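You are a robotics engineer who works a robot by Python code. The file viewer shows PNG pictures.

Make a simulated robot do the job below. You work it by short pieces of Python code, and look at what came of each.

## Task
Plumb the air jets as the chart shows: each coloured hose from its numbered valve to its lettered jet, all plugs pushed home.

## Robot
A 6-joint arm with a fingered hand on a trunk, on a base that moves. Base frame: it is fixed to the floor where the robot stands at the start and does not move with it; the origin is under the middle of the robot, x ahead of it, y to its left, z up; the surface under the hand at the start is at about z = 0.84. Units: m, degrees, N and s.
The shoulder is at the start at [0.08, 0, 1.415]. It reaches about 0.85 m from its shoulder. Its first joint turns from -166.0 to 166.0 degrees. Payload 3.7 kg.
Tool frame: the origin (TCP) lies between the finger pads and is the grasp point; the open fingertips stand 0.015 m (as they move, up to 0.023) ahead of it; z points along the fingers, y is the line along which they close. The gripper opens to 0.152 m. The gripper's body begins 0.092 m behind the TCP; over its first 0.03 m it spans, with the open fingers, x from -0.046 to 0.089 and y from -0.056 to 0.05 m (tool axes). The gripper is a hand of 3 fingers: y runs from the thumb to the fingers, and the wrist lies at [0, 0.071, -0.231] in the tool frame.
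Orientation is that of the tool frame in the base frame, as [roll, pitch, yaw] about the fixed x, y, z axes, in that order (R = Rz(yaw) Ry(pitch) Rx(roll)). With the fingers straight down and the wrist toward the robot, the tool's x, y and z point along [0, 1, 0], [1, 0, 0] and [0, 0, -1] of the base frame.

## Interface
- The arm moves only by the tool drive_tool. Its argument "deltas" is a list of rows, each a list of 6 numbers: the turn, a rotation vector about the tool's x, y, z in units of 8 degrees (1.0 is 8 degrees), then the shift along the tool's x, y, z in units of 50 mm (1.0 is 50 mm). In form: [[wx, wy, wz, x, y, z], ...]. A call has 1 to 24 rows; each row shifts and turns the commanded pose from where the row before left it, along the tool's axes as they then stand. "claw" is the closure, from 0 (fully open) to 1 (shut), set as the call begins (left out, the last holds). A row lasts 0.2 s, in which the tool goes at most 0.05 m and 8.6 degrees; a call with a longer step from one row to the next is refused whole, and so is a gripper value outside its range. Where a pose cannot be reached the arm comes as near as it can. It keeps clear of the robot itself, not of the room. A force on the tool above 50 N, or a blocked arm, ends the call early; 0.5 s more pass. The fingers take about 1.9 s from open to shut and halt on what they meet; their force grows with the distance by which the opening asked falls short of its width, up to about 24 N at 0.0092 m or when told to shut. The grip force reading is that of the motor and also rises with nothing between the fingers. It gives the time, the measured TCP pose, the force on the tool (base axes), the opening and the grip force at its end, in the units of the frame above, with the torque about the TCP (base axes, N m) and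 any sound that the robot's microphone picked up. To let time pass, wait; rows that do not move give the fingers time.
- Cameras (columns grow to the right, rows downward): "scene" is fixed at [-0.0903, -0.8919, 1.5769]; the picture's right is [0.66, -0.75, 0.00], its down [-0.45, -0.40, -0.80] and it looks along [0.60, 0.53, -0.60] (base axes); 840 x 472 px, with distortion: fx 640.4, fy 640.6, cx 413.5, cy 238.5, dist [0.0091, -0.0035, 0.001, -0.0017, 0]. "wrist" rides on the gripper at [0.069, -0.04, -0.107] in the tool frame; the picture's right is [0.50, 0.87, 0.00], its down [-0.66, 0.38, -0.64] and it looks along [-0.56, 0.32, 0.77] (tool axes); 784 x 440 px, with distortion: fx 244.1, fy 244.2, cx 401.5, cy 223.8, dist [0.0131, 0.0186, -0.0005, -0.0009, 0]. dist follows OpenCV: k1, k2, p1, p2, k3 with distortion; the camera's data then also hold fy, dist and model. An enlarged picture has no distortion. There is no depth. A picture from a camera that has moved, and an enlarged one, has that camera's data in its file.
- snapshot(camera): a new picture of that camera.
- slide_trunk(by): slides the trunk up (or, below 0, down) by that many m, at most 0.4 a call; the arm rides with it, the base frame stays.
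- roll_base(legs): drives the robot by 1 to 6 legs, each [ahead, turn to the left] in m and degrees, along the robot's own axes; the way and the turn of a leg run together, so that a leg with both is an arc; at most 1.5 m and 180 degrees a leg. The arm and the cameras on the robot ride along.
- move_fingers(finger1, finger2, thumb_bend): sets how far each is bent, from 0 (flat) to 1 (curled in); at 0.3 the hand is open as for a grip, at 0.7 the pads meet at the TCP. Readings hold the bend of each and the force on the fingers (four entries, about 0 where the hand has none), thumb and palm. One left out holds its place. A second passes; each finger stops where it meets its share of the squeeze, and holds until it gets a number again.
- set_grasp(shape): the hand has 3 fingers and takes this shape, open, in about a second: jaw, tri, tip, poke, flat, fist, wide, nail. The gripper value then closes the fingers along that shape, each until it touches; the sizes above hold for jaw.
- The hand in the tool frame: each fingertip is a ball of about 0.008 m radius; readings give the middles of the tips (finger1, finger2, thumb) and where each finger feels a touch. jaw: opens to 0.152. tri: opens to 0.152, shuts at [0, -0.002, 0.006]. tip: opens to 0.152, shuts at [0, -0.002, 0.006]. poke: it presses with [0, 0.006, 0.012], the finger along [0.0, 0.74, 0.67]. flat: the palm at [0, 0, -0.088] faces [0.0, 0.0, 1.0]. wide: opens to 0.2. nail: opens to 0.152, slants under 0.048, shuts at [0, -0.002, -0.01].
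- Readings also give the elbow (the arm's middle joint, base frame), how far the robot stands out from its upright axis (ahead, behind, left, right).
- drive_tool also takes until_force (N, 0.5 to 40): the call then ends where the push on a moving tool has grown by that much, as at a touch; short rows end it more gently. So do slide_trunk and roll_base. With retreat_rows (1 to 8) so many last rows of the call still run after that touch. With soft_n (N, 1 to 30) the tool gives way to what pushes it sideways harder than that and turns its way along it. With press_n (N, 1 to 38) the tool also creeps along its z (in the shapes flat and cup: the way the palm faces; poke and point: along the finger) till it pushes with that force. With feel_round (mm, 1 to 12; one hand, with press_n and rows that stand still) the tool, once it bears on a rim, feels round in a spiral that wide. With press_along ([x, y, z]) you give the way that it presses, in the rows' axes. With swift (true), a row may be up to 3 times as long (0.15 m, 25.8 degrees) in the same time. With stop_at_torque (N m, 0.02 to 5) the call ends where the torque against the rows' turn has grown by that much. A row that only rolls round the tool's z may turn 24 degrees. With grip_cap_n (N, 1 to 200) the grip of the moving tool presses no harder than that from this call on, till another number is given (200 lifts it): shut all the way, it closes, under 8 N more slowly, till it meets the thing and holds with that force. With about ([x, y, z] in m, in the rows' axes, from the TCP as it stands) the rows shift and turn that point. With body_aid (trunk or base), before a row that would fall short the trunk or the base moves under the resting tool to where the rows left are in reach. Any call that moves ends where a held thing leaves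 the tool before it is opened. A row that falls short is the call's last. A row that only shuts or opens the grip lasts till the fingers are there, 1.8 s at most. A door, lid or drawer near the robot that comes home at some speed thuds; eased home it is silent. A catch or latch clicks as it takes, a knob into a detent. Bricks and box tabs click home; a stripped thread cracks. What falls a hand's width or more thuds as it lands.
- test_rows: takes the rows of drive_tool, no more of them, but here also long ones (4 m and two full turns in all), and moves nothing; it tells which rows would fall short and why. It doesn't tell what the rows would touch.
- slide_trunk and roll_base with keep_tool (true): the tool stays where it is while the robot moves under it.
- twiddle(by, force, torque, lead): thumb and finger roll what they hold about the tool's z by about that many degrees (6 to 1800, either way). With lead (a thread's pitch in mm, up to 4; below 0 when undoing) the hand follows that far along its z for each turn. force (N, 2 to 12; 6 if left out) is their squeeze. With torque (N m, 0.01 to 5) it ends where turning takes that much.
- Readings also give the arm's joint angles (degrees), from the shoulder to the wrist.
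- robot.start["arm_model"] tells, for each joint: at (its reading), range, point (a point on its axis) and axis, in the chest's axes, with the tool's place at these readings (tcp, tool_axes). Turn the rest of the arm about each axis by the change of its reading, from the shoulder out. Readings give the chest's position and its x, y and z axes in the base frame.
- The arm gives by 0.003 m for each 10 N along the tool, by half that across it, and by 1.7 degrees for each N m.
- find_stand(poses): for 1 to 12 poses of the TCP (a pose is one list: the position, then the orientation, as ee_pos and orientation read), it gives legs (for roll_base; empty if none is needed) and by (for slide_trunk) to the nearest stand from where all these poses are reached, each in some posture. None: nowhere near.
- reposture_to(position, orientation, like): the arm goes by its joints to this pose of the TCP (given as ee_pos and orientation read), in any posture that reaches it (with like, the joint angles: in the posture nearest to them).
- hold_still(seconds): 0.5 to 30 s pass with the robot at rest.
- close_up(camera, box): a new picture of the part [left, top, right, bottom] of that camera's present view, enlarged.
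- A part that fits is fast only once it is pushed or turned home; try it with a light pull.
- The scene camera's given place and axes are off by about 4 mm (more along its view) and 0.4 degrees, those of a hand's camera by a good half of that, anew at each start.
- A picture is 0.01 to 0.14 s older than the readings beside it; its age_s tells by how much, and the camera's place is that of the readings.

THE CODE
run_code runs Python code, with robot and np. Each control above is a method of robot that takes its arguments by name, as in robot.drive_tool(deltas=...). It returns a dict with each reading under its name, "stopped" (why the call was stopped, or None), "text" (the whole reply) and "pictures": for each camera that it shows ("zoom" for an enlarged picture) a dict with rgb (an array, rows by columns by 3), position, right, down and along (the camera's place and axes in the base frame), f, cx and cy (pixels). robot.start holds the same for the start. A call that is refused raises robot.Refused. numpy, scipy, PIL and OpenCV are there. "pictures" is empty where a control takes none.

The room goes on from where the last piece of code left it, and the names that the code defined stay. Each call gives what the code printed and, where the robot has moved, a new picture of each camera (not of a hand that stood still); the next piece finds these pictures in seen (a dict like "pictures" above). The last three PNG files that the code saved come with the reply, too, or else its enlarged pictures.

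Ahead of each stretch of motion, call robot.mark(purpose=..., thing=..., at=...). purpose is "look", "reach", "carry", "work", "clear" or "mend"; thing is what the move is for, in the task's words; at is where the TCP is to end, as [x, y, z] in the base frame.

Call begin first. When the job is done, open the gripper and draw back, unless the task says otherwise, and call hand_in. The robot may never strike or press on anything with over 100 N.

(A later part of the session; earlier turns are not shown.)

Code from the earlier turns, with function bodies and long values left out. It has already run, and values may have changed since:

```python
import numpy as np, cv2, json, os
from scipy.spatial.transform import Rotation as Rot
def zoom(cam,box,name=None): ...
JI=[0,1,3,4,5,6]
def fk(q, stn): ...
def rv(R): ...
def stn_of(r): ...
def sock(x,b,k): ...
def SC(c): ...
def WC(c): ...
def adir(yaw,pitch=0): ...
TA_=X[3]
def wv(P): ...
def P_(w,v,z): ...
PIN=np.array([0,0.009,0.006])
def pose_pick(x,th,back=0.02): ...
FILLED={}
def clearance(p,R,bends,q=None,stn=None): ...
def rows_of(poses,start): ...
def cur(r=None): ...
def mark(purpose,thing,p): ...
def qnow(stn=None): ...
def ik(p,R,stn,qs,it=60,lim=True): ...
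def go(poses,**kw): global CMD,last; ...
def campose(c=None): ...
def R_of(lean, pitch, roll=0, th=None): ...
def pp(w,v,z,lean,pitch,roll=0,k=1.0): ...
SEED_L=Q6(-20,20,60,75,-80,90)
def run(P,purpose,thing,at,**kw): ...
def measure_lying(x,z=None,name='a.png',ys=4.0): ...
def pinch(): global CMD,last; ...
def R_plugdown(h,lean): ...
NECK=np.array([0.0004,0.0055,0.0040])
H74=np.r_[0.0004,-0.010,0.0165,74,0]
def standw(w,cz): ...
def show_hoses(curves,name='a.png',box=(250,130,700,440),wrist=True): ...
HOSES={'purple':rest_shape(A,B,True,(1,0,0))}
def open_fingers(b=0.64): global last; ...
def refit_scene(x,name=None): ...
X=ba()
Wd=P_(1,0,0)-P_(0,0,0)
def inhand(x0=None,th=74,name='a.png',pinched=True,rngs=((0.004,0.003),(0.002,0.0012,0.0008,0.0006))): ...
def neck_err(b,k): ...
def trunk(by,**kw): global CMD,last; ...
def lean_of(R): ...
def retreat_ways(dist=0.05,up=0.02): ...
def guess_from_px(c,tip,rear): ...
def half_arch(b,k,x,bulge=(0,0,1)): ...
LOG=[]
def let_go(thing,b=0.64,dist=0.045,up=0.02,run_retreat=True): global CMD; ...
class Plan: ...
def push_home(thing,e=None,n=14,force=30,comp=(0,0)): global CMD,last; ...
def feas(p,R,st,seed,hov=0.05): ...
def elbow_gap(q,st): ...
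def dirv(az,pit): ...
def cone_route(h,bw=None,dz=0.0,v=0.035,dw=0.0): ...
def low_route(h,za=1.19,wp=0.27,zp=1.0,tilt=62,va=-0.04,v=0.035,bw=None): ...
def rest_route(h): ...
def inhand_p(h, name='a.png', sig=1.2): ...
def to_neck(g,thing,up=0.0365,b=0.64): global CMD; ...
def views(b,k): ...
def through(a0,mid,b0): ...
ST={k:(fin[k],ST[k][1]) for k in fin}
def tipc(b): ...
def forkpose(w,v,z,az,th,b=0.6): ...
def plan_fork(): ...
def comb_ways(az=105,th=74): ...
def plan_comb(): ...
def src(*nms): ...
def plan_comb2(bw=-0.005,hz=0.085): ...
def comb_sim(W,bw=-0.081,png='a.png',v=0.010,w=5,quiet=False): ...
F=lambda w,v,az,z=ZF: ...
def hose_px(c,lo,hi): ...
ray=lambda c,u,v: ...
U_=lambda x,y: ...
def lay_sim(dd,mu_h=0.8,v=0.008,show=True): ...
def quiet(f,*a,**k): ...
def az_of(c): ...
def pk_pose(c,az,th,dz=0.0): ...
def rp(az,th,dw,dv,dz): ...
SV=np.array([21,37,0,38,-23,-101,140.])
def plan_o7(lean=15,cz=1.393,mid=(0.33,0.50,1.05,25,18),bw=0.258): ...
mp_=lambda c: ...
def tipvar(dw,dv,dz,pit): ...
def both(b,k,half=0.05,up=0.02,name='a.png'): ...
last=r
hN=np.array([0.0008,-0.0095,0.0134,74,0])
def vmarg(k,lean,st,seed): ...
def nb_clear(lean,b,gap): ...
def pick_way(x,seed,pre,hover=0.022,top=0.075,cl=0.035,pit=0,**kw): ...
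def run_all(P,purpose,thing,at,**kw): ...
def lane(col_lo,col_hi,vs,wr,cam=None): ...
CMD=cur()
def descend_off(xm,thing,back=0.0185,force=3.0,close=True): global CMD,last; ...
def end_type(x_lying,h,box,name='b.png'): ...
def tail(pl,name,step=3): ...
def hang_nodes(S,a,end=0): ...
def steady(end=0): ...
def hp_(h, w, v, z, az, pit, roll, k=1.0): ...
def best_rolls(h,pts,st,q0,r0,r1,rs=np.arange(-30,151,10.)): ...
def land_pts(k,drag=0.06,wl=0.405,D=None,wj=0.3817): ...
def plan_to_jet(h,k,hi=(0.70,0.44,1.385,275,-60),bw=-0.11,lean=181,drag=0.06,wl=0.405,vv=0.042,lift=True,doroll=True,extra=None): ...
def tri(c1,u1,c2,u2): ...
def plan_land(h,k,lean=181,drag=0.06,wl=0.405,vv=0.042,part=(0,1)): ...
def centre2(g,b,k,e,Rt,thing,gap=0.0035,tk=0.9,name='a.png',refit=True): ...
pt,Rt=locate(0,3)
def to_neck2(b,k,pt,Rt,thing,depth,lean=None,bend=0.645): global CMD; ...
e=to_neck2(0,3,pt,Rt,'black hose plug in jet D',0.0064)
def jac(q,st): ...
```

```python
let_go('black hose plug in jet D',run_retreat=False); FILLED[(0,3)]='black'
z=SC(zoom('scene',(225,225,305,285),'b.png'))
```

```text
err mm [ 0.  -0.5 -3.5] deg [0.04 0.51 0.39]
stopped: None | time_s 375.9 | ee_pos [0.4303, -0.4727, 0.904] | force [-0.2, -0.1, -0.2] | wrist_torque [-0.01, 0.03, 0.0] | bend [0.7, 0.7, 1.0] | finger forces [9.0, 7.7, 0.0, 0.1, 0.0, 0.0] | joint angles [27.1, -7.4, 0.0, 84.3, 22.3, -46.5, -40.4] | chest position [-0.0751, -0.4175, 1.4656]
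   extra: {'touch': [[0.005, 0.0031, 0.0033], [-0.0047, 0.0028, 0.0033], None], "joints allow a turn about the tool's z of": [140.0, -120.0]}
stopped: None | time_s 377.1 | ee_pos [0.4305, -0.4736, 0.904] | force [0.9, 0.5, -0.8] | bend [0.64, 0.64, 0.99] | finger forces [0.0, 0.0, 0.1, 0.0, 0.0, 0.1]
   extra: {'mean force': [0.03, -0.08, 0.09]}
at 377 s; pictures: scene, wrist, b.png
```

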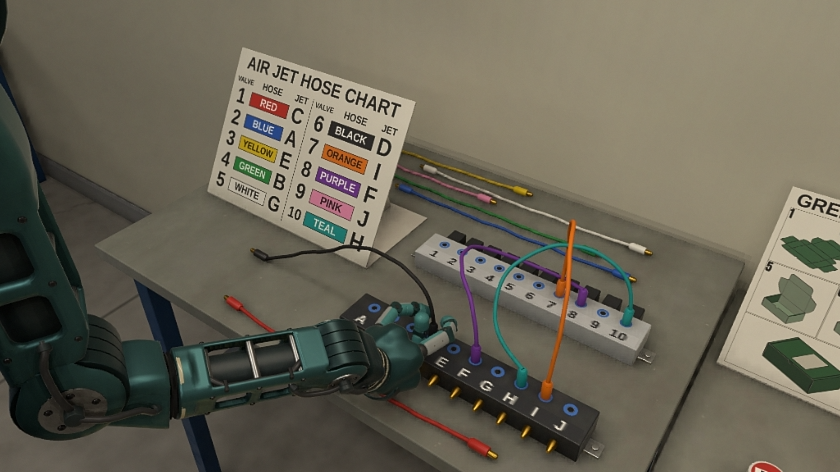

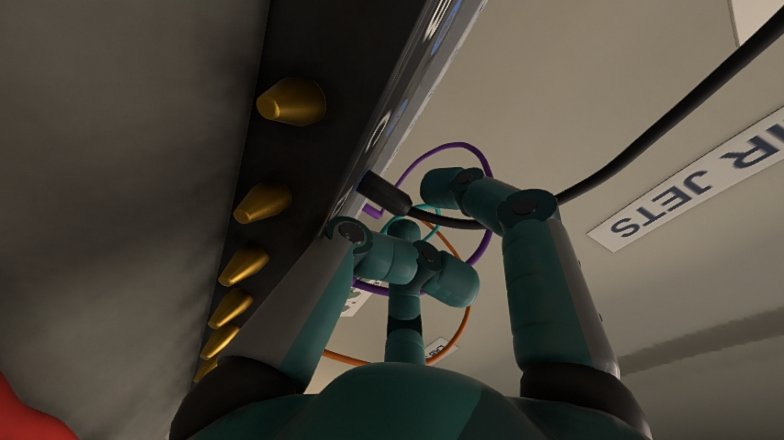

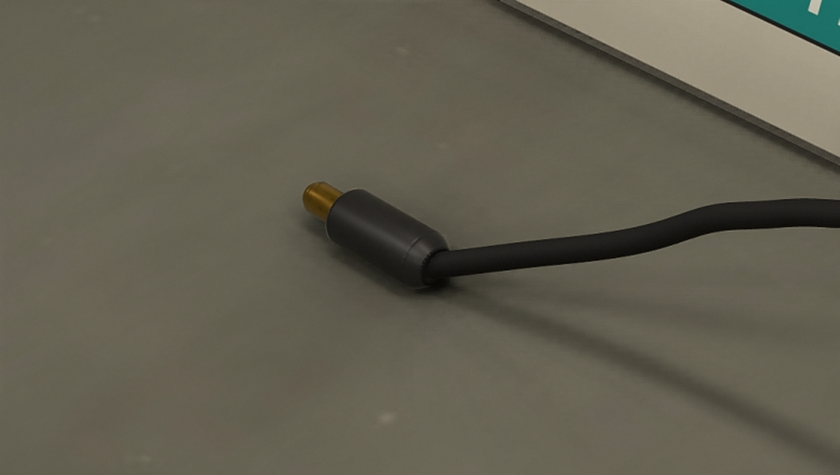

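```python
xL=refit_scene(guess_from_px(z,(312,192),(436,268)))
def set_half(name,b,k,x,end=0):
    Q=half_arch(b,k,x) if end==0 else None
    HOSES[name]=Q; ST[name]=(Q,(1,0)); return Q
Q=set_half('black',0,3,xL); show_hoses([(Q,(0,255,255))],name='b.png',box=(220,200,500,380),wrist=False)
pk_,Rk_=pose_pick(xL,74,0.0185)
for bw in (-0.12,-0.08,-0.04,0.0):
    st=standw(bw,1.465); m,q=feas(pk_,Rk_,st,SEED_L,hov=0.04); print(bw,m,np.round(q[JI]),{k_:(round(float(v[0]),3),v[1]) for k_,v in clearance(pk_,Rk_,[.64,.64,1],q,st).items() if v[0]<0.03})
```

```text
scene: [0.3957 0.1166 0.8466] yaw 86.8 [73] 0.145
-0.12 -99 [-20.  43.  14.  70. -55.  68.] {'table': (0.001, 'f1.tip'), 'h_black': (0.005, 'f2.tip')}
-0.08 30 [-22.  25.  48.  60. -61.  88.] {'table': (0.001, 'f1.tip'), 'h_black': (0.005, 'f2.tip')}
-0.04 44 [-24.  16.  62.  58. -62.  95.] {'table': (0.001, 'f1.tip'), 'h_black': (0.005, 'f2.tip')}
0.0 48 [-27.   9.  72.  56. -61.  99.] {'table': (0.001, 'f1.tip'), 'h_black': (0.005, 'f2.tip')}
at 377 s; pictures: b.png
```

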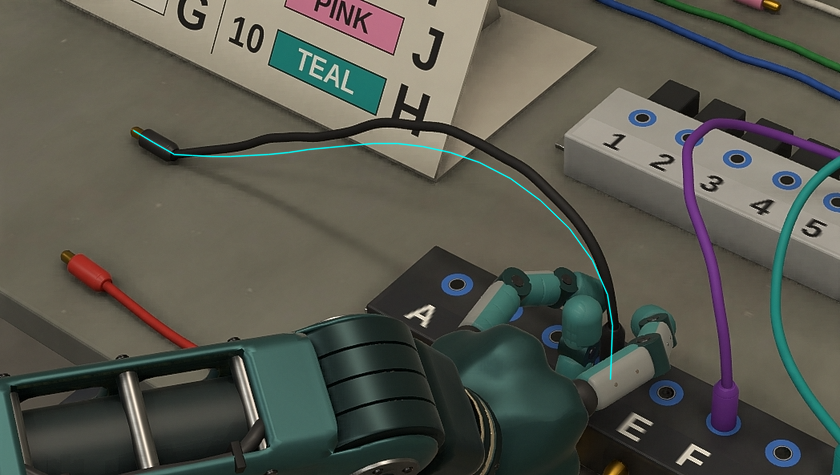

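```python
Q=Q.copy(); t=np.linspace(0,1,21); Q[2:23,2]+=0.013*np.sin(np.pi*t); HOSES['black']=Q
for cz in (1.44,1.415,1.39):
    st=standw(-0.12,cz); m,q=feas(pk_,Rk_,st,SEED_L,hov=0.04); print(cz,m,np.round(q[JI]))
for cz in (1.40,1.415,1.43):
  for lean in (15,20): print(cz,lean,vmarg(5,lean,standw(0.26,cz),SV)[0])
def plan_near_pick(x,cz,pre=None,hover=0.022,cl=0.035,seed=None,pit=0):
    pl=Plan([.64,.64,1]); dz=pl.st[3]-cz; pk_,Rk_=pose_pick(x,74,0.0185); pre=retreat_ways(0.045,0.02) if pre is None else pre
    if dz>0.03: pl.way((pk_+[0,0,hover+dz],Rk_),SEED_L if seed is None else seed,pre=pre,cl=cl,v=0.048,w=8.2,zmin=0.91).trunk(cz)
    else: pl.way((pk_+[0,0,0.07],Rk_),SEED_L if seed is None else seed,pre=pre,post=[(pk_+[0,0,hover],Rk_,0.55)],cl=cl,v=0.048,w=8.2,zmin=0.91)
    return pl
pl=plan_near_pick(xL,1.412); pl.show(hN,2); print(pl.ok,min(elbow_gap(f[3],f[4]) for f in pl.fr)); fin=pl.sim(ST)
```

```text
1.44 22 [-20.  33.  40.  60. -62.  87.]
1.415 33 [-20.  30.  51.  57. -66.  95.]
1.39 39 [-20.  28.  59.  55. -70. 101.]
1.4 15 6.133169731298466
1.4 20 5.024527006781696
1.415 15 1.1063511698906119
1.415 20 9.306017293390298
1.43 15 -99
1.43 20 -99
rows 38 ikerr 0.0000 margin 10 (7, [41, -4, 124, 60, -105, -28]) max dq 11 end [-20, 28, 60, 55, -70, 101] {'jets': (0.0248, 'f3.0', 0), 'nozzles': (0.0217, 'f3.0', 0), 'plugD': (0.0076, 'f1.tip', 0), 'h_black': (-0.0087, 'f2.0', 18)}
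ride {'table': (0.023, 'f2.tip'), 'h_black': (0.017, 'f1.tip')} 
0.0 [0.39  0.514 0.892] [ 0.03  0.01 -1.  ] 181 [ 27  -7  84  23 -47 -41]
0.4 [0.358 0.513 0.921] [ 0.04 -0.02 -1.  ] 182 [ 33 -13  96  26 -55 -45]
0.8 [0.364 0.504 1.006] [ 0.09 -0.19 -0.98] 187 [ 37 -12 110  34 -74 -41]
1.2 [0.369 0.479 1.094] [ 0.1  -0.38 -0.92] 194 [ 40  -8 120  45 -93 -33]
1.6 [0.359 0.437 1.158] [ 0.06 -0.54 -0.84] 205 [  41   -4  124   60 -105  -28]
2.0 [0.385 0.415 1.165] [ 0.06 -0.72 -0.69] 207 [ 36  -2 114  70 -98 -28]
2.4 [0.433 0.412 1.105] [ 0.12 -0.81 -0.57] 198 [ 28  -2  98  71 -80 -28]
2.8 [0.458 0.402 1.017] [ 0.16 -0.79 -0.58] 189 [ 19  -2  85  68 -62 -27]
3.2 [0.461 0.371 0.935] [ 0.16 -0.7  -0.69] 183 [  7  -2  75  60 -42 -21]
3.6 [0.467 0.3   0.928] [ 0.19 -0.61 -0.77] 182 [-11   0  73  43 -25  -3]
4.0 [0.478 0.228 0.984] [ 0.22 -0.65 -0.73] 185 [-22   2  78  29 -22  16]
4.4 [0.481 0.164 1.053] [ 0.23 -0.74 -0.64] 187 [-30   4  86  18 -25  33]
4.8 [0.475 0.111 1.129] [ 0.2  -0.85 -0.49] 186 [-37   8  97   9 -33  54]
5.2 [0.466 0.086 1.177] [ 0.17 -0.93 -0.34] 184 [-41  12 106   5 -45  75]
5.6 [0.46  0.079 1.176] [ 0.15 -0.96 -0.24] 183 [-41  16 109   6 -56  90]
6.0 [0.455 0.078 1.138] [ 0.12 -0.97 -0.21] 185 [-39  19 106  13 -64  99]
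6.4 [0.448 0.081 1.081] [ 0.07 -0.98 -0.19] 188 [-34  22  98  22 -69 104]
6.8 [0.434 0.09  1.02 ] [ 0.03 -0.99 -0.15] 198 [-29  24  87  33 -71 106]
7.2 [0.412 0.105 0.963] [ 0.03 -1.   -0.06] 228 [-24  25  74  46 -71 105]
7.6 [0.397 0.115 0.922] [ 0.06 -1.   -0.  ] 267 [-20  28  60  55 -70 101]
8.3 [0.397 0.115 0.918] [ 0.06 -1.    0.  ] 267 [-20  28  60  55 -70 101]
8.7 [0.397 0.115 0.895] [ 0.06 -1.    0.  ] 267 [-20  28  60  55 -70 101]
9.0 [0.397 0.115 0.873] [ 0.06 -1.    0.  ] 267 [-20  28  60  55 -70 101]
9.6 [0.397 0.115 0.869] [ 0.06 -1.    0.  ] 267 [-20  28  60  55 -70 101]
True 0.1013992214391291
  touches: {'teal/orange': (0.0, 11.1), 'purple/orange': (0.0, 11.1), 'black/f3.0': (2.9, 2.9), 'black/f2.0': (2.9, 3.7)} T 9.6
at 377 s; pictures: a.png
```

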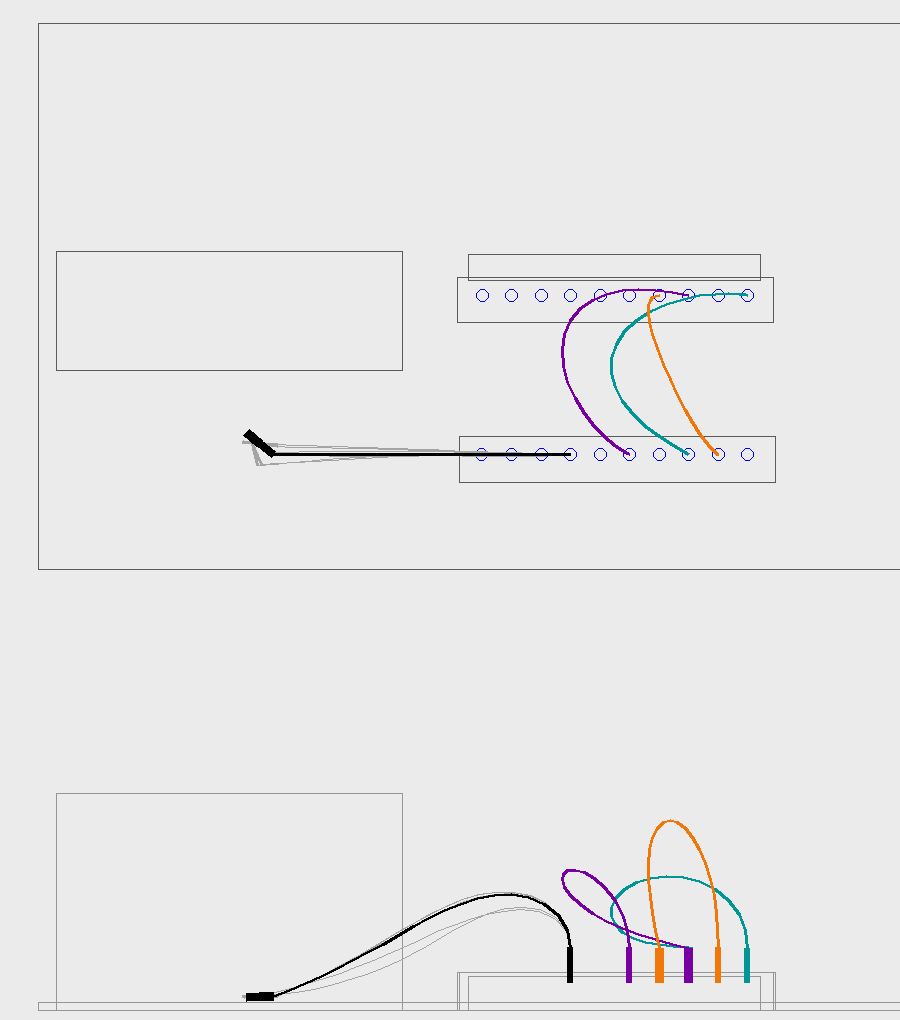

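```python
def near_sweep(x,cz,hover=0.022,wn=0.315,show=0.03):
    pl=Plan([.64,.64,1]); dz=pl.st[3]-cz; pk_,Rk_=pose_pick(x,74,0.0185); c=wv(pk_+Rk_@PIN); az=np.degrees(x[3]-TA_)%360; p,R=CMD; c0=wv(p+R@PIN); l0=lean_of(R); top=hover+max(dz,0) if dz>0.03 else 0.07
    f=lambda a,b,t:a+(b-a)*t
    W=[retreat_ways(0.04,0.02)[0],pp(c0[0]-0.048,c0[1]-0.008,0.94,l0-3,86),pp(wn,f(c0[1],c[1],0.28),0.975,f(l0,az,0.27),68),pp(wn+0.015,f(c0[1],c[1],0.62),0.975,f(l0,az,0.62),38),
       pp(f(wn,c[0],0.72),f(c0[1],c[1],0.90),max(0.945,c[2]+top+0.02),f(l0,az,0.9),12),(pk_+[0,0,top],Rk_)]
    if dz>0.03: pl.arm(W,v=0.048,w=8.2,show=show).trunk(cz)
    else: pl.arm(W+[(pk_+[0,0,hover],Rk_,0.55)],v=0.048,w=8.2,show=show)
    print('ok',pl.ok,'elbow %.3f'%min(elbow_gap(f_[3],f_[4]) for f_ in pl.fr)); return pl
pl=near_sweep(xL,1.412); pl.show(hN,2); fin=pl.sim(ST)
print([round(float(clearance(f_[1],f_[2],[.64,.64,1],f_[3],f_[4])['h_black'][0]),3) for f_ in pl.fr])
```

```text
rows 19 ikerr 0.0000 margin -0 (9, [-24, 9, 105, 11, -115, 75]) max dq 20 end [-20, 28, 60, 55, -70, 101] {'jets': (0.0253, 'f3.0', 0), 'nozzles': (0.0225, 'f3.0', 0), 'plugD': (0.0084, 'f1.tip', 0), 'h_purple': (0.0279, 'f2.1', 0), 'h_black': (0.0047, 'f1.tip', 0)}
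ride {'table': (0.023, 'f2.tip'), 'h_black': (0.017, 'f1.tip')} 
ok False elbow 0.068
0.0 [0.39  0.514 0.892] [ 0.03  0.01 -1.  ] 181 [ 27  -7  84  23 -47 -41]
0.4 [0.353 0.504 0.914] [-0.05 -0.   -1.  ] 178 [ 25 -14  99  15 -57 -29]
0.8 [0.326 0.458 0.937] [-0.21 -0.06 -0.98] 168 [  4 -18 114  -2 -75   8]
1.2 [0.313 0.405 0.954] [-0.34 -0.17 -0.92] 156 [-15 -11 118  -7 -98  38]
1.6 [0.315 0.356 0.957] [-0.42 -0.34 -0.84] 146 [ -22   -1  114    0 -111   58]
2.0 [0.319 0.307 0.959] [-0.44 -0.52 -0.73] 135 [ -24    9  105   11 -115   75]
2.4 [0.327 0.259 0.959] [-0.41 -0.7  -0.59] 123 [ -24   17   95   22 -112   91]
2.8 [0.346 0.211 0.95 ] [-0.3  -0.86 -0.43] 119 [ -22   22   85   31 -102  100]
3.2 [0.367 0.165 0.94 ] [-0.14 -0.96 -0.25] 257 [-21  26  74  41 -89 105]
3.6 [0.39  0.126 0.927] [ 0.01 -1.   -0.06] 269 [-20  27  63  51 -75 103]
4.3 [0.397 0.115 0.922] [ 0.06 -1.   -0.  ] 267 [-20  28  60  55 -70 101]
4.7 [0.397 0.115 0.908] [ 0.06 -1.    0.  ] 267 [-20  28  60  55 -70 101]
5.1 [0.397 0.115 0.883] [ 0.06 -1.    0.  ] 267 [-20  28  60  55 -70 101]
5.4 [0.397 0.115 0.869] [ 0.06 -1.    0.  ] 267 [-20  28  60  55 -70 101]
  touches: {'teal/orange': (0.0, 7.3), 'purple/orange': (0.0, 7.3)} T 5.8 
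[0.004, 0.005, 0.02, 0.036, 0.046, 0.047, 0.047, 0.045, 0.043, 0.042, 0.044, 0.047, 0.049, 0.049, 0.051, 0.054, 0.057, 0.06, 0.061, 0.063, 0.063, 0.059, 0.051, 0.04, 0.029, 0.02, 0.017, 0.017]
at 377 s; pictures: a.png
```

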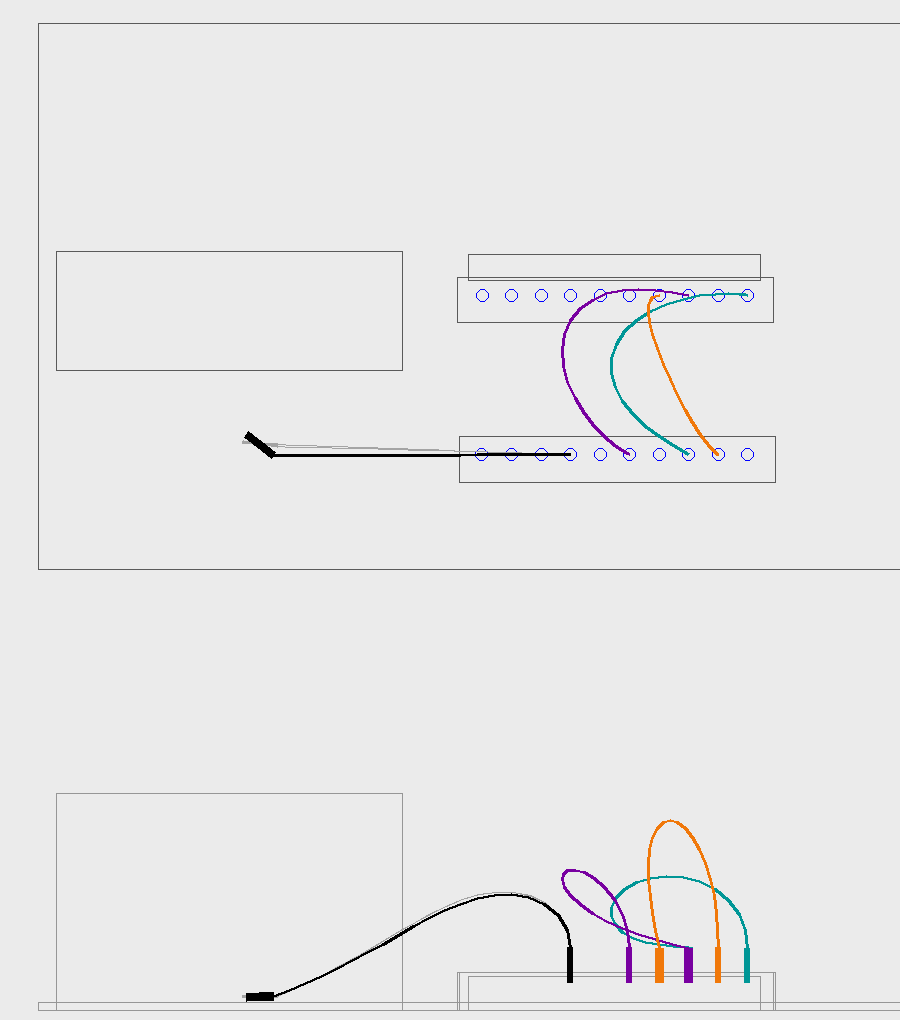

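```python
def near_sweep(x,cz,hover=0.022,wn=0.322,show=0.03,zm=0.965):
    pl=Plan([.64,.64,1]); dz=pl.st[3]-cz; pk_,Rk_=pose_pick(x,74,0.0185); c=wv(pk_+Rk_@PIN); p,R=CMD; c0=wv(p+R@PIN); top=hover+max(dz,0) if dz>0.03 else 0.07
    qa=pl.q; qb,e=ik(pk_+[0,0,top],Rk_,pl.st,SEED_L,lim=False); f=lambda a,b,t:a+(b-a)*t
    def wp(w_,v_,z_,t): R_=fk(f(qa,qb,t),pl.st)[1]; return (P_(w_,v_,z_)-R_@PIN,R_)
    W=[retreat_ways(0.04,0.02)[0],wp(c0[0]-0.046,c0[1]-0.01,0.938,0.05),wp(wn,f(c0[1],c[1],0.25),zm,0.27),wp(wn+0.004,f(c0[1],c[1],0.45),zm+0.003,0.46),wp(wn+0.016,f(c0[1],c[1],0.66),zm,0.66),
       wp(f(wn,c[0],0.72),f(c0[1],c[1],0.89),max(0.942,c[2]+top+0.018),0.88),(pk_+[0,0,top],Rk_)]
    if dz>0.03: pl.arm(W,v=0.048,w=8.2,show=show).trunk(cz)
    else: pl.arm(W+[(pk_+[0,0,hover],Rk_,0.55)],v=0.048,w=8.2,show=show)
    print('ok',pl.ok,'elbow %.3f'%min(elbow_gap(f_[3],f_[4]) for f_ in pl.fr)); return pl
pl=near_sweep(xL,1.412); pl.show(hN,2)
print([round(float(clearance(f_[1],f_[2],[.64,.64,1],f_[3],f_[4])['h_black'][0]),3) for f_ in pl.fr])
```

```text
rows 19 ikerr 0.0000 margin 31 (9, [-15, -16, 116, 25, -65, 60]) max dq 14 end [-20, 28, 60, 55, -70, 101] {'jets': (0.0242, 'f3.0', 0), 'nozzles': (0.0212, 'f3.0', 0), 'plugD': (0.0079, 'f2.tip', 0), 'h_purple': (0.0284, 'f2.1', 0), 'h_black': (0.0052, 'f1.tip', 0)}
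ride {'table': (0.023, 'f2.tip'), 'h_black': (0.017, 'f1.tip')} 
ok True elbow 0.038
0.0 [0.39  0.514 0.892] [ 0.03  0.01 -1.  ] 181 [ 27  -7  84  23 -47 -41]
0.4 [0.355 0.501 0.913] [ 0.03 -0.08 -1.  ] 180 [ 29 -14  95  25 -53 -36]
0.8 [0.335 0.456 0.933] [ 0.02 -0.3  -0.95] 176 [ 20 -21 106  25 -57 -15]
1.2 [0.326 0.407 0.947] [ 0.02 -0.52 -0.86] 173 [  6 -23 112  24 -58  12]
1.6 [0.327 0.357 0.953] [ 0.01 -0.69 -0.72] 173 [ -7 -21 115  23 -61  39]
2.0 [0.331 0.307 0.956] [-0.   -0.83 -0.56] 174 [-15 -16 116  25 -65  60]
2.4 [0.339 0.259 0.956] [-0.01 -0.92 -0.4 ] 178 [-19  -9 114  29 -69  77]
2.8 [0.354 0.212 0.95 ] [-0.   -0.97 -0.25] 188 [-20   1 105  35 -73  90]
3.2 [0.373 0.166 0.94 ] [ 0.02 -0.99 -0.11] 210 [-20  11  90  43 -73  98]
3.6 [0.391 0.126 0.927] [ 0.05 -1.   -0.02] 252 [-20  23  69  52 -71 102]
4.3 [0.397 0.115 0.922] [ 0.06 -1.   -0.  ] 267 [-20  28  60  55 -70 101]
4.7 [0.397 0.115 0.908] [ 0.06 -1.   -0.  ] 267 [-20  28  60  55 -70 101]
5.1 [0.397 0.115 0.883] [ 0.06 -1.   -0.  ] 267 [-20  28  60  55 -70 101]
5.4 [0.397 0.115 0.869] [ 0.06 -1.   -0.  ] 267 [-20  28  60  55 -70 101]
[0.004, 0.005, 0.019, 0.033, 0.043, 0.046, 0.046, 0.044, 0.043, 0.042, 0.042, 0.044, 0.047, 0.049, 0.05, 0.053, 0.056, 0.059, 0.061, 0.063, 0.063, 0.059, 0.051, 0.04, 0.029, 0.02, 0.017, 0.017]
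at 377 s; pictures: none, as the robot has not moved
```

```python
def near_sweep(x,cz,hover=0.022,wn=0.33,show=0.03,zm=0.965,bl=0.6):
    pl=Plan([.64,.64,1]); dz=pl.st[3]-cz; pk_,Rk_=pose_pick(x,74,0.0185); c=wv(pk_+Rk_@PIN); p,R=CMD; c0=wv(p+R@PIN); top=hover+max(dz,0) if dz>0.03 else 0.07; az=np.degrees(x[3]-TA_)%360; l0=lean_of(R)
    qa=pl.q; qb,e=ik(pk_+[0,0,top],Rk_,pl.st,SEED_L,lim=False); f=lambda a,b,t:a+(b-a)*t
    def wp(w_,v_,z_,t):
        R1=fk(f(qa,qb,t),pl.st)[1]; R2=R_of(f(l0,az,t),f(90,0,min(1,t*1.15))); R_=Rot.from_rotvec(rv(R2@R1.T)*bl).as_matrix()@R1; return (P_(w_,v_,z_)-R_@PIN,R_)
    W=[retreat_ways(0.04,0.02)[0],wp(c0[0]-0.042,c0[1]-0.012,0.936,0.07),wp(wn,f(c0[1],c[1],0.25),zm-0.01,0.29),wp(wn+0.003,f(c0[1],c[1],0.45),zm,0.46),wp(wn+0.014,f(c0[1],c[1],0.66),zm,0.66),
       wp(f(wn,c[0],0.72),f(c0[1],c[1],0.89),max(0.942,c[2]+top+0.018),0.88),(pk_+[0,0,top],Rk_)]
    if dz>0.03: pl.arm(W,v=0.048,w=8.2,show=show).trunk(cz)
    else: pl.arm(W+[(pk_+[0,0,hover],Rk_,0.55)],v=0.048,w=8.2,show=show)
    print('ok',pl.ok,'elbow %.3f'%min(elbow_gap(f_[3],f_[4]) for f_ in pl.fr)); return pl
for bl in (0.5,0.65,0.8):
    pl=near_sweep(xL,1.412,bl=bl); print([round(float(clearance(f_[1],f_[2],[.64,.64,1],f_[3],f_[4])['h_black'][0]),3) for f_ in pl.fr[:16]]); print(robot.test_rows(deltas=rows_of(pl.steps[0][1],CMD))['text'][:200])
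```

```text
rows 18 ikerr 0.0000 margin 17 (10, [-16, 2, 110, 26, -98, 76]) max dq 16 end [-20, 28, 60, 55, -70, 101] {'jets': (0.0228, 'f3.0', 0), 'nozzles': (0.0204, 'f3.0', 0), 'plugD': (0.0069, 'f2.tip', 0), 'h_purple': (0.0275, 'f2.1', 0), 'h_black': (0.0043, 'f1.tip', 0)}
ride {'table': (0.023, 'f2.tip'), 'h_black': (0.017, 'f1.tip')} 
ok True elbow 0.073
[0.004, 0.004, 0.015, 0.027, 0.039, 0.037, 0.035, 0.033, 0.031, 0.031, 0.032, 0.035, 0.039, 0.043, 0.047, 0.051]
every row is in reach
fingertips at the last pose, as now bent (base frame): [[0.425, -0.093, 0.923], [0.391, -0.094, 0.923], [0.41, -0.124, 0.962]]
rows 18 ikerr 0.0000 margin 10 (9, [-15, 3, 110, 21, -105, 70]) max dq 16 end [-20, 28, 60, 55, -70, 101] {'jets': (0.0229, 'f3.0', 0), 'nozzles': (0.0205, 'f3.0', 0), 'plugD': (0.007, 'f2.tip', 0), 'h_purple': (0.0274, 'f2.1', 0), 'h_black': (0.0042, 'f1.tip', 0)}
ride {'table': (0.023, 'f2.tip'), 'h_black': (0.017, 'f1.tip')} 
ok True elbow 0.078
[0.004, 0.004, 0.015, 0.027, 0.038, 0.036, 0.033, 0.031, 0.029, 0.03, 0.031, 0.033, 0.038, 0.042, 0.046, 0.05]
every row is in reach
fingertips at the last pose, as now bent (base frame): [[0.425, -0.093, 0.923], [0.391, -0.094, 0.923], [0.41, -0.124, 0.962]]
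rows 18 ikerr 0.0000 margin 3 (9, [-16, 7, 106, 20, -112, 71]) max dq 16 end [-20, 28, 60, 55, -70, 101] {'jets': (0.023, 'f3.0', 0), 'nozzles': (0.0207, 'f3.0', 0), 'plugD': (0.007, 'f2.tip', 0), 'h_purple': (0.0273, 'f2.1', 0), 'h_black': (0.0041, 'f1.tip', 0)}
ride {'table': (0.023, 'f2.tip'), 'h_black': (0.017, 'f1.tip')} 
ok True elbow 0.084
[0.004, 0.004, 0.015, 0.027, 0.037, 0.035, 0.032, 0.029, 0.027, 0.028, 0.03, 0.033, 0.037, 0.042, 0.045, 0.05]
every row is in reach
fingertips at the last pose, as now bent (base frame): [[0.425, -0.093, 0.923], [0.391, -0.094, 0.923], [0.41, -0.124, 0.962]]
at 377 s; pictures: scene, wrist
```

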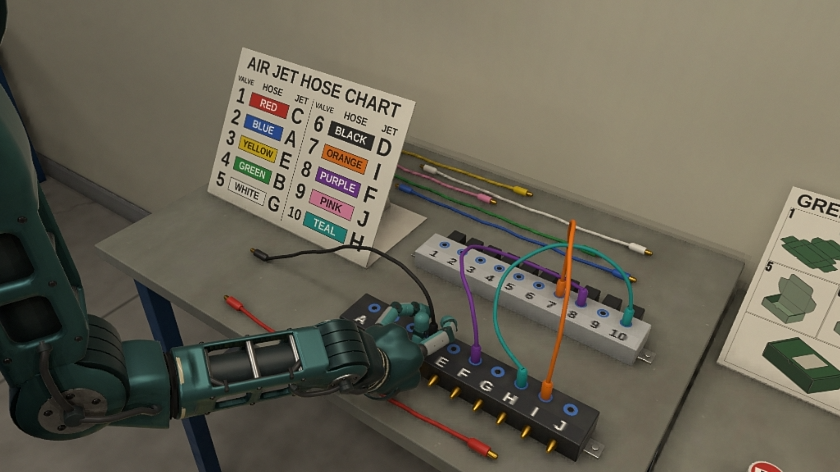

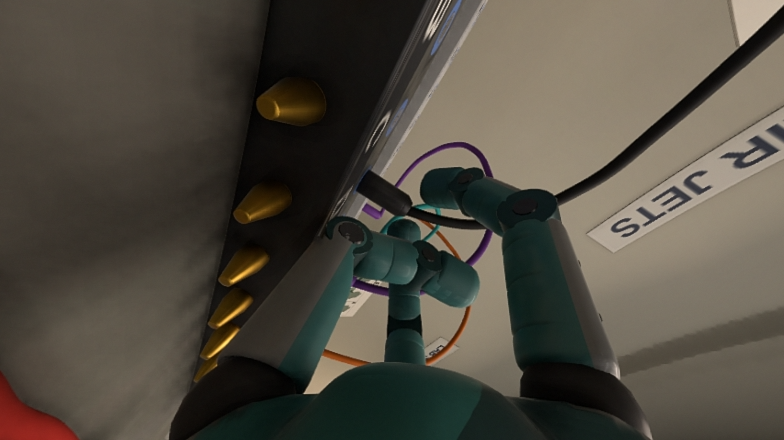

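```python
pl=near_sweep(xL,1.412,bl=0.62); assert pl.ok
run(pl.steps[0][1],'reach','black hose, other plug',pk_)
xm=measure_lying(xL); assert np.linalg.norm(xm[:3]-xL[:3])<0.006
trunk(pl.steps[1][1]); xm=measure_lying(xm)
```

```text
rows 18 ikerr 0.0000 margin 12 (9, [-15, 2, 111, 21, -103, 70]) max dq 16 end [-20, 28, 60, 55, -70, 101] {'jets': (0.0228, 'f3.0', 0), 'nozzles': (0.0204, 'f3.0', 0), 'plugD': (0.0069, 'f2.tip', 0), 'h_purple': (0.0274, 'f2.1', 0), 'h_black': (0.0042, 'f1.tip', 0)}
ride {'table': (0.023, 'f2.tip'), 'h_black': (0.017, 'f1.tip')} 
ok True elbow 0.077
  err mm [ 1.2  2.9 -2.4] deg [-0.11  0.19  0.06]
stopped: None | time_s 381.1 | ee_pos [0.4073, -0.0839, 0.9301] | force [-0.7, -0.2, 0.0] | wrist_torque [0.04, 0.01, 0.0] | bend [0.64, 0.64, 1.0] | finger forces [0.0, 0.0, 0.1, 0.0, 0.1, 0.0] | joint angles [-19.9, 28.6, 0.0, 58.4, 54.7, -69.7, 100.6] | chest position [-0.0748, -0.417, 1.4657]
   extra: {"joints allow a turn about the tool's z of": [50.0, -50.0]}
plug [0.3932 0.1176 0.8467] yaw 87.9 shift mm [-2.3 -1.2  0.1] [86] 0.042
stopped: None | time_s 382.3 | ee_pos [0.4075, -0.0842, 0.8759] | force [0.1, -0.3, -0.9] | joint angles [-20.0, 28.4, 0.0, 58.6, 54.7, -69.6, 100.5] | chest position [-0.0767, -0.4174, 1.4117]
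plug [0.3949 0.1184 0.8467] yaw 88.2 shift mm [ 1.8 -0.6 -0. ] [92] 0.031
at 382 s; pictures: scene, wrist, a.png
```

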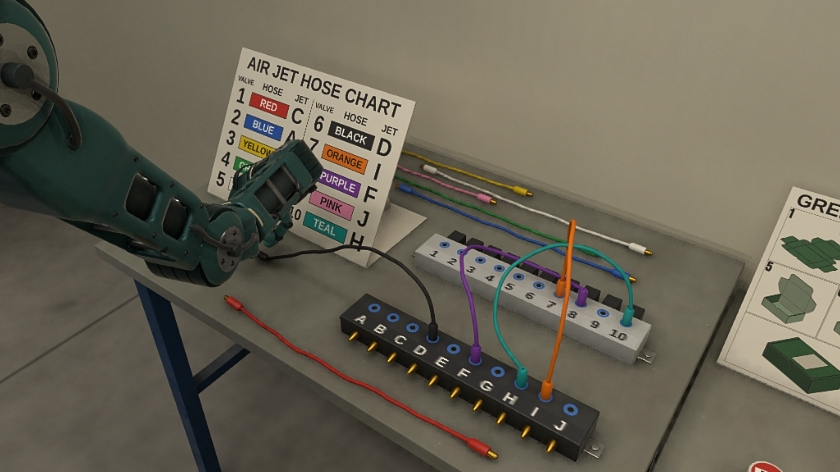

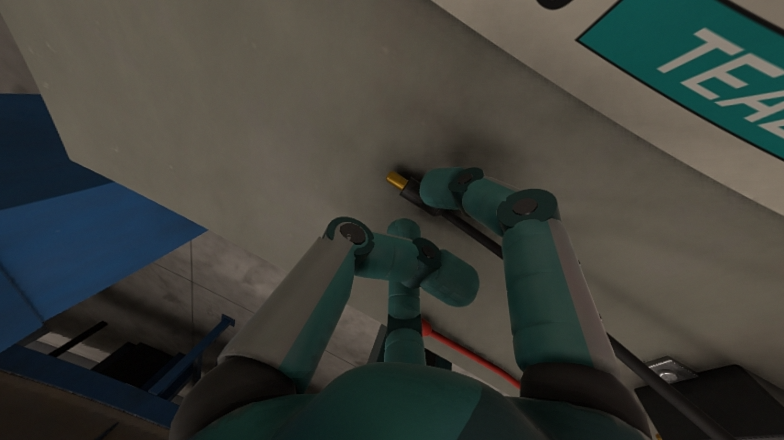

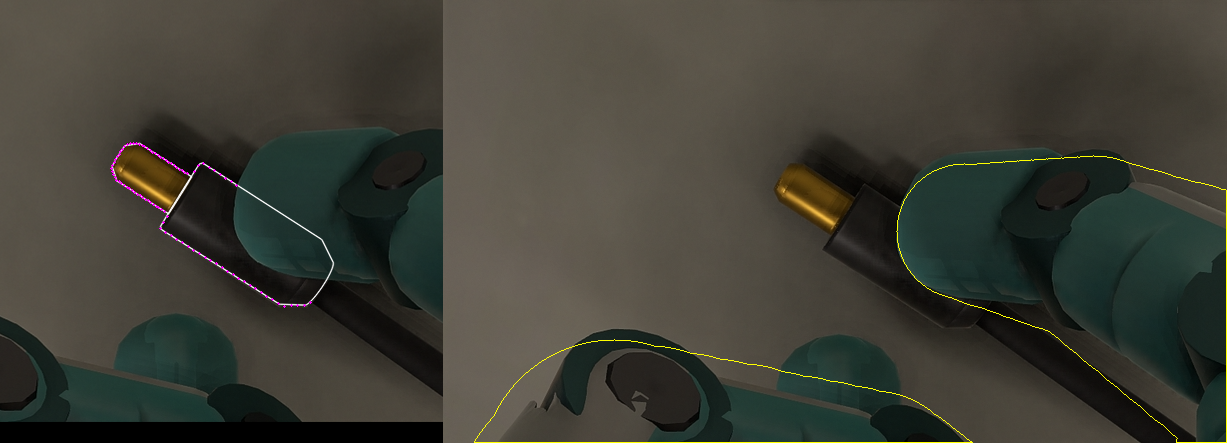

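```python
descend_off(xm,'black hose, other plug'); h=inhand(H74)
```

```text
delta mm [ -1.2   5.1 -19.8]
  err mm [-2.1 -0.8  5.7] deg [-0.1 -0.   0. ]
stopped: None | time_s 385.3 | ee_pos [0.4047, -0.0901, 0.8592] | force [-0.7, 0.5, 0.8] | wrist_torque [0.03, 0.01, 0.01] | bend [0.64, 0.63, 1.0] | finger forces [0.0, 0.6, 0.1, 0.1, 0.0, 0.0] | joint angles [-19.4, 28.7, 0.0, 54.1, 56.1, -67.8, 96.5] | chest position [-0.0767, -0.4174, 1.4117]
   extra: {'touch': [None, [-0.0148, 0.0143, 0.016], None], "joints allow a turn about the tool's z of": [50.0, -40.0], 'a touch in row 9; it went on from row 11': ''}
  above pick height mm 2.7 lateral [-0.5  0.6]
stopped: None | time_s 386.5 | ee_pos [0.4048, -0.0903, 0.8595] | force [0.5, -0.2, -0.5] | bend [0.74, 0.63, 1.0] | finger forces [10.7, 10.9, 0.0, 0.0, 0.0, 0.1] | fingertips [[0.0032, 0.0023, -0.0005], [-0.019, 0.0106, 0.0054], [-0.0004, 0.0296, -0.043]]
   extra: {'mean force': [-0.26, -0.1, 0.57], 'touch': [[-0.0018, 0.0038, 0.0076], [-0.0137, 0.0098, 0.0081], None]}
in hand: shoulder [-0.038   0.0031  0.0452] theta 237.9 skew -77.0 pinch back 0.0312 x -0.0076 out -0.0301 [26] med 0.139 tipmid -0.0079
at 387 s; pictures: scene, wrist, a.png
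```

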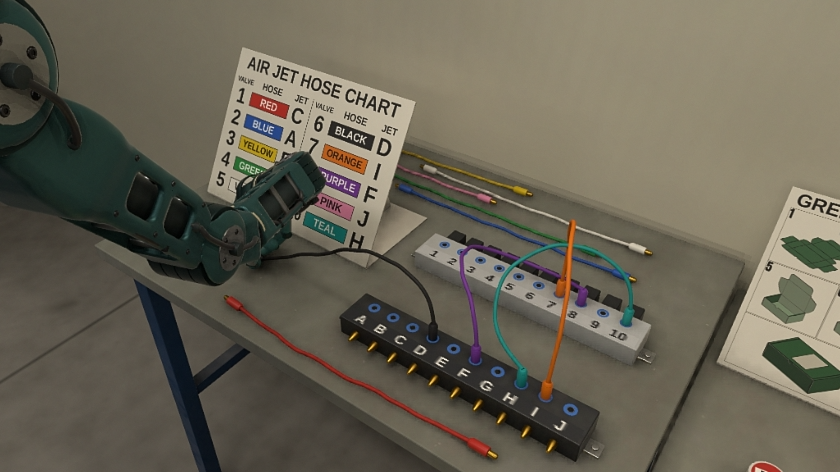

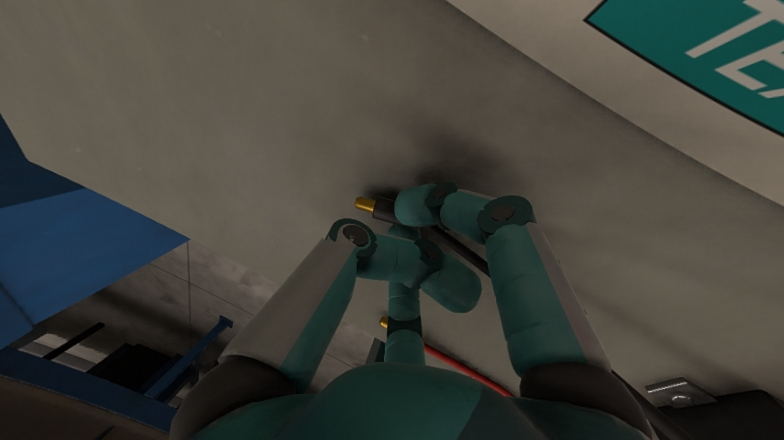

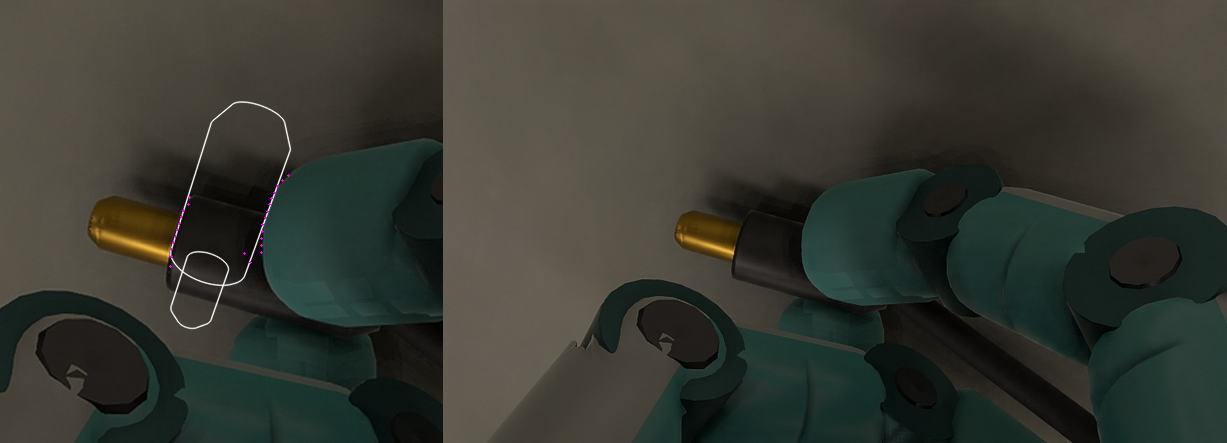

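```python
def clear_table(maxn=3):
    for i in range(maxn):
        t=last.get('touch')
        if not t or (t[0] is None and t[1] is None): return
        p,R=CMD; go([(p+[0,0,0.001],R)])
mark('mend','black hose, other plug',cur()[0]); open_fingers(0.635); p,R=CMD
go([(p+[0,0,0.001]-Wd*0.003,R)]); clear_table()
zw=WC(zoom('wrist',(320,140,520,280),'b.png')); print(last.get('touch'))
```

```text
stopped: None | time_s 387.8 | ee_pos [0.4049, -0.0902, 0.8596] | force [-0.4, -0.1, -0.8] | bend [0.63, 0.63, 1.0] | finger forces [0.0, 0.2, 0.0, 0.1, 0.0, 0.1]
   extra: {'mean force': [-0.14, 0.04, 0.29]}
  err mm [ 1.1 -0.4  0.7] deg [0. 0. 0.]
stopped: None | time_s 388.3 | ee_pos [0.4029, -0.091, 0.8612] | force [0.6, -0.2, 0.5] | wrist_torque [0.01, -0.01, -0.02] | bend [0.63, 0.63, 0.99] | finger forces [0.0, 0.0, 0.0, 0.0, 0.0, 0.0] | joint angles [-19.4, 27.7, 0.0, 56.3, 55.7, -68.4, 97.6] | chest position [-0.0768, -0.4174, 1.4117]
   extra: {"joints allow a turn about the tool's z of": [50.0, -40.0]}
None
at 388 s; pictures: scene, wrist, b.png
```

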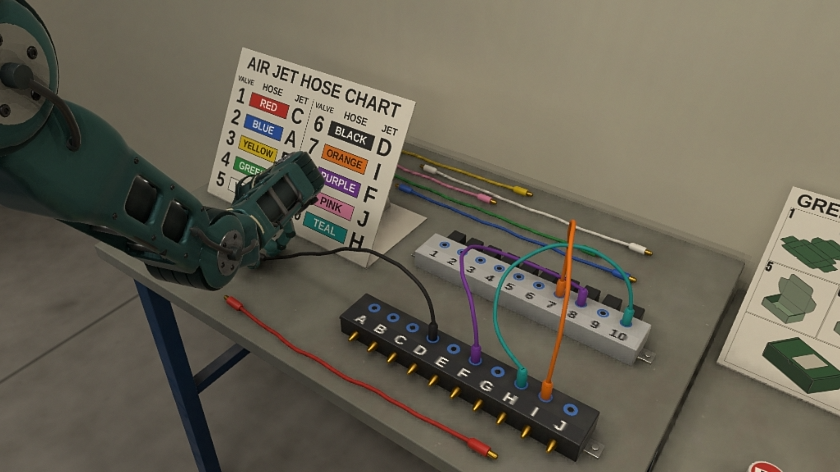

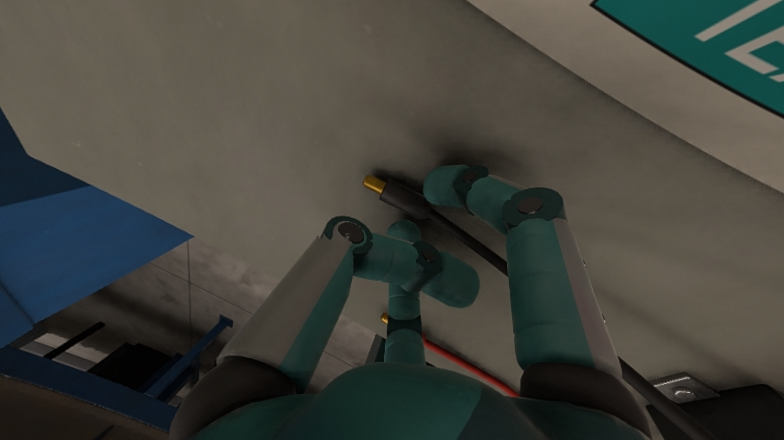

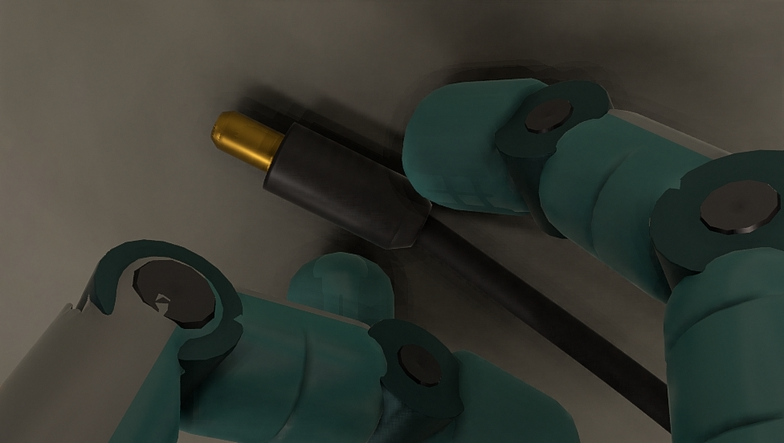

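```python
x1=measure_lying(guess_from_px(zw,(214,127),(420,220)),ys=10)
pc,Rc=campose(); d=(x1[:3]-adir(x1[3])*0.0185)-(pc+Rc@(PIN+[0.0006,0,0])); print('to plug',wv(d)*1000)
```

```text
plug [0.3889 0.1143 0.8479] yaw 95.1 shift mm [ 1.1 -0.3  1.3] [107] 0.048
to plug [ 0.0819 -4.6472 -5.1395]
at 388 s; pictures: a.png
```

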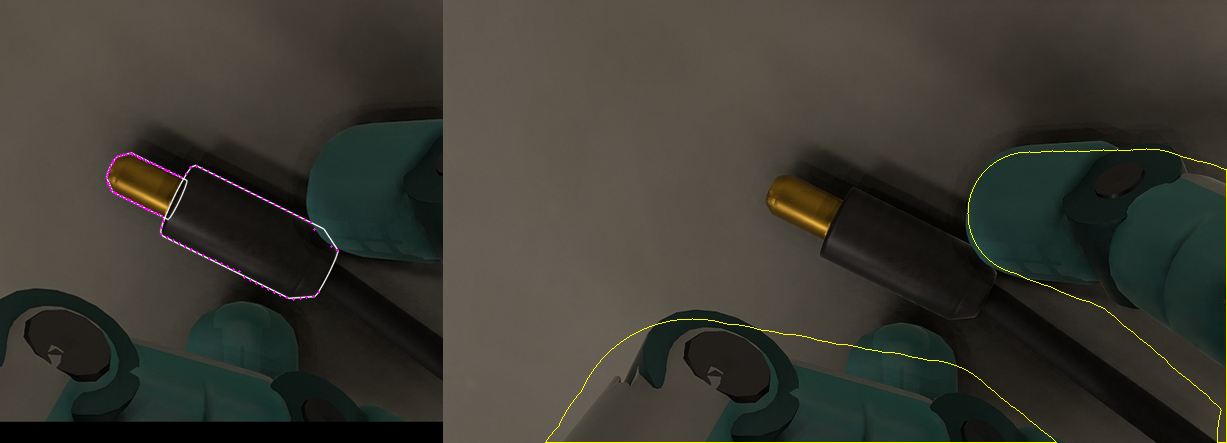

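```python
p,R=CMD; dd=np.r_[d[:2],-0.0007]; go([(p+dd*0.6,R),(p+dd,R)]); clear_table(); pinch(); h=inhand(H74)
```

```text
err mm [1.7 0.2 1.2] deg [ 0.  -0.1 -0. ]
stopped: None | time_s 389.0 | ee_pos [0.4031, -0.0858, 0.861] | force [0.3, -0.1, 0.5] | wrist_torque [0.04, -0.02, 0.01] | bend [0.63, 0.63, 0.99] | finger forces [0.0, 0.0, 0.2, 0.1, 0.1, 0.1] | joint angles [-20.1, 28.3, 0.0, 55.3, 55.8, -67.6, 97.5] | chest position [-0.0767, -0.4172, 1.4117]
   extra: {"joints allow a turn about the tool's z of": [50.0, -40.0]}
stopped: None | time_s 390.3 | ee_pos [0.403, -0.0861, 0.8607] | force [-0.2, -0.4, 0.1] | bend [0.68, 0.69, 1.0] | finger forces [10.5, 10.3, 0.0, 0.0, 0.1, 0.1] | fingertips [[0.0124, 0.007, 0.003], [-0.0113, 0.0061, 0.003], [0.0005, 0.0283, -0.0432]]
   extra: {'mean force': [-0.09, 0.13, -0.52], 'touch': [[0.0069, 0.0095, 0.011], [-0.0056, 0.009, 0.0109], None]}
in hand: shoulder [-0.0001 -0.0073  0.0163] theta 76.3 skew -2.4 pinch back 0.0182 x 0.0006 out 0.0062 [94] med 0.043 tipmid 0.0006
at 390 s; pictures: scene, wrist, a.png
```

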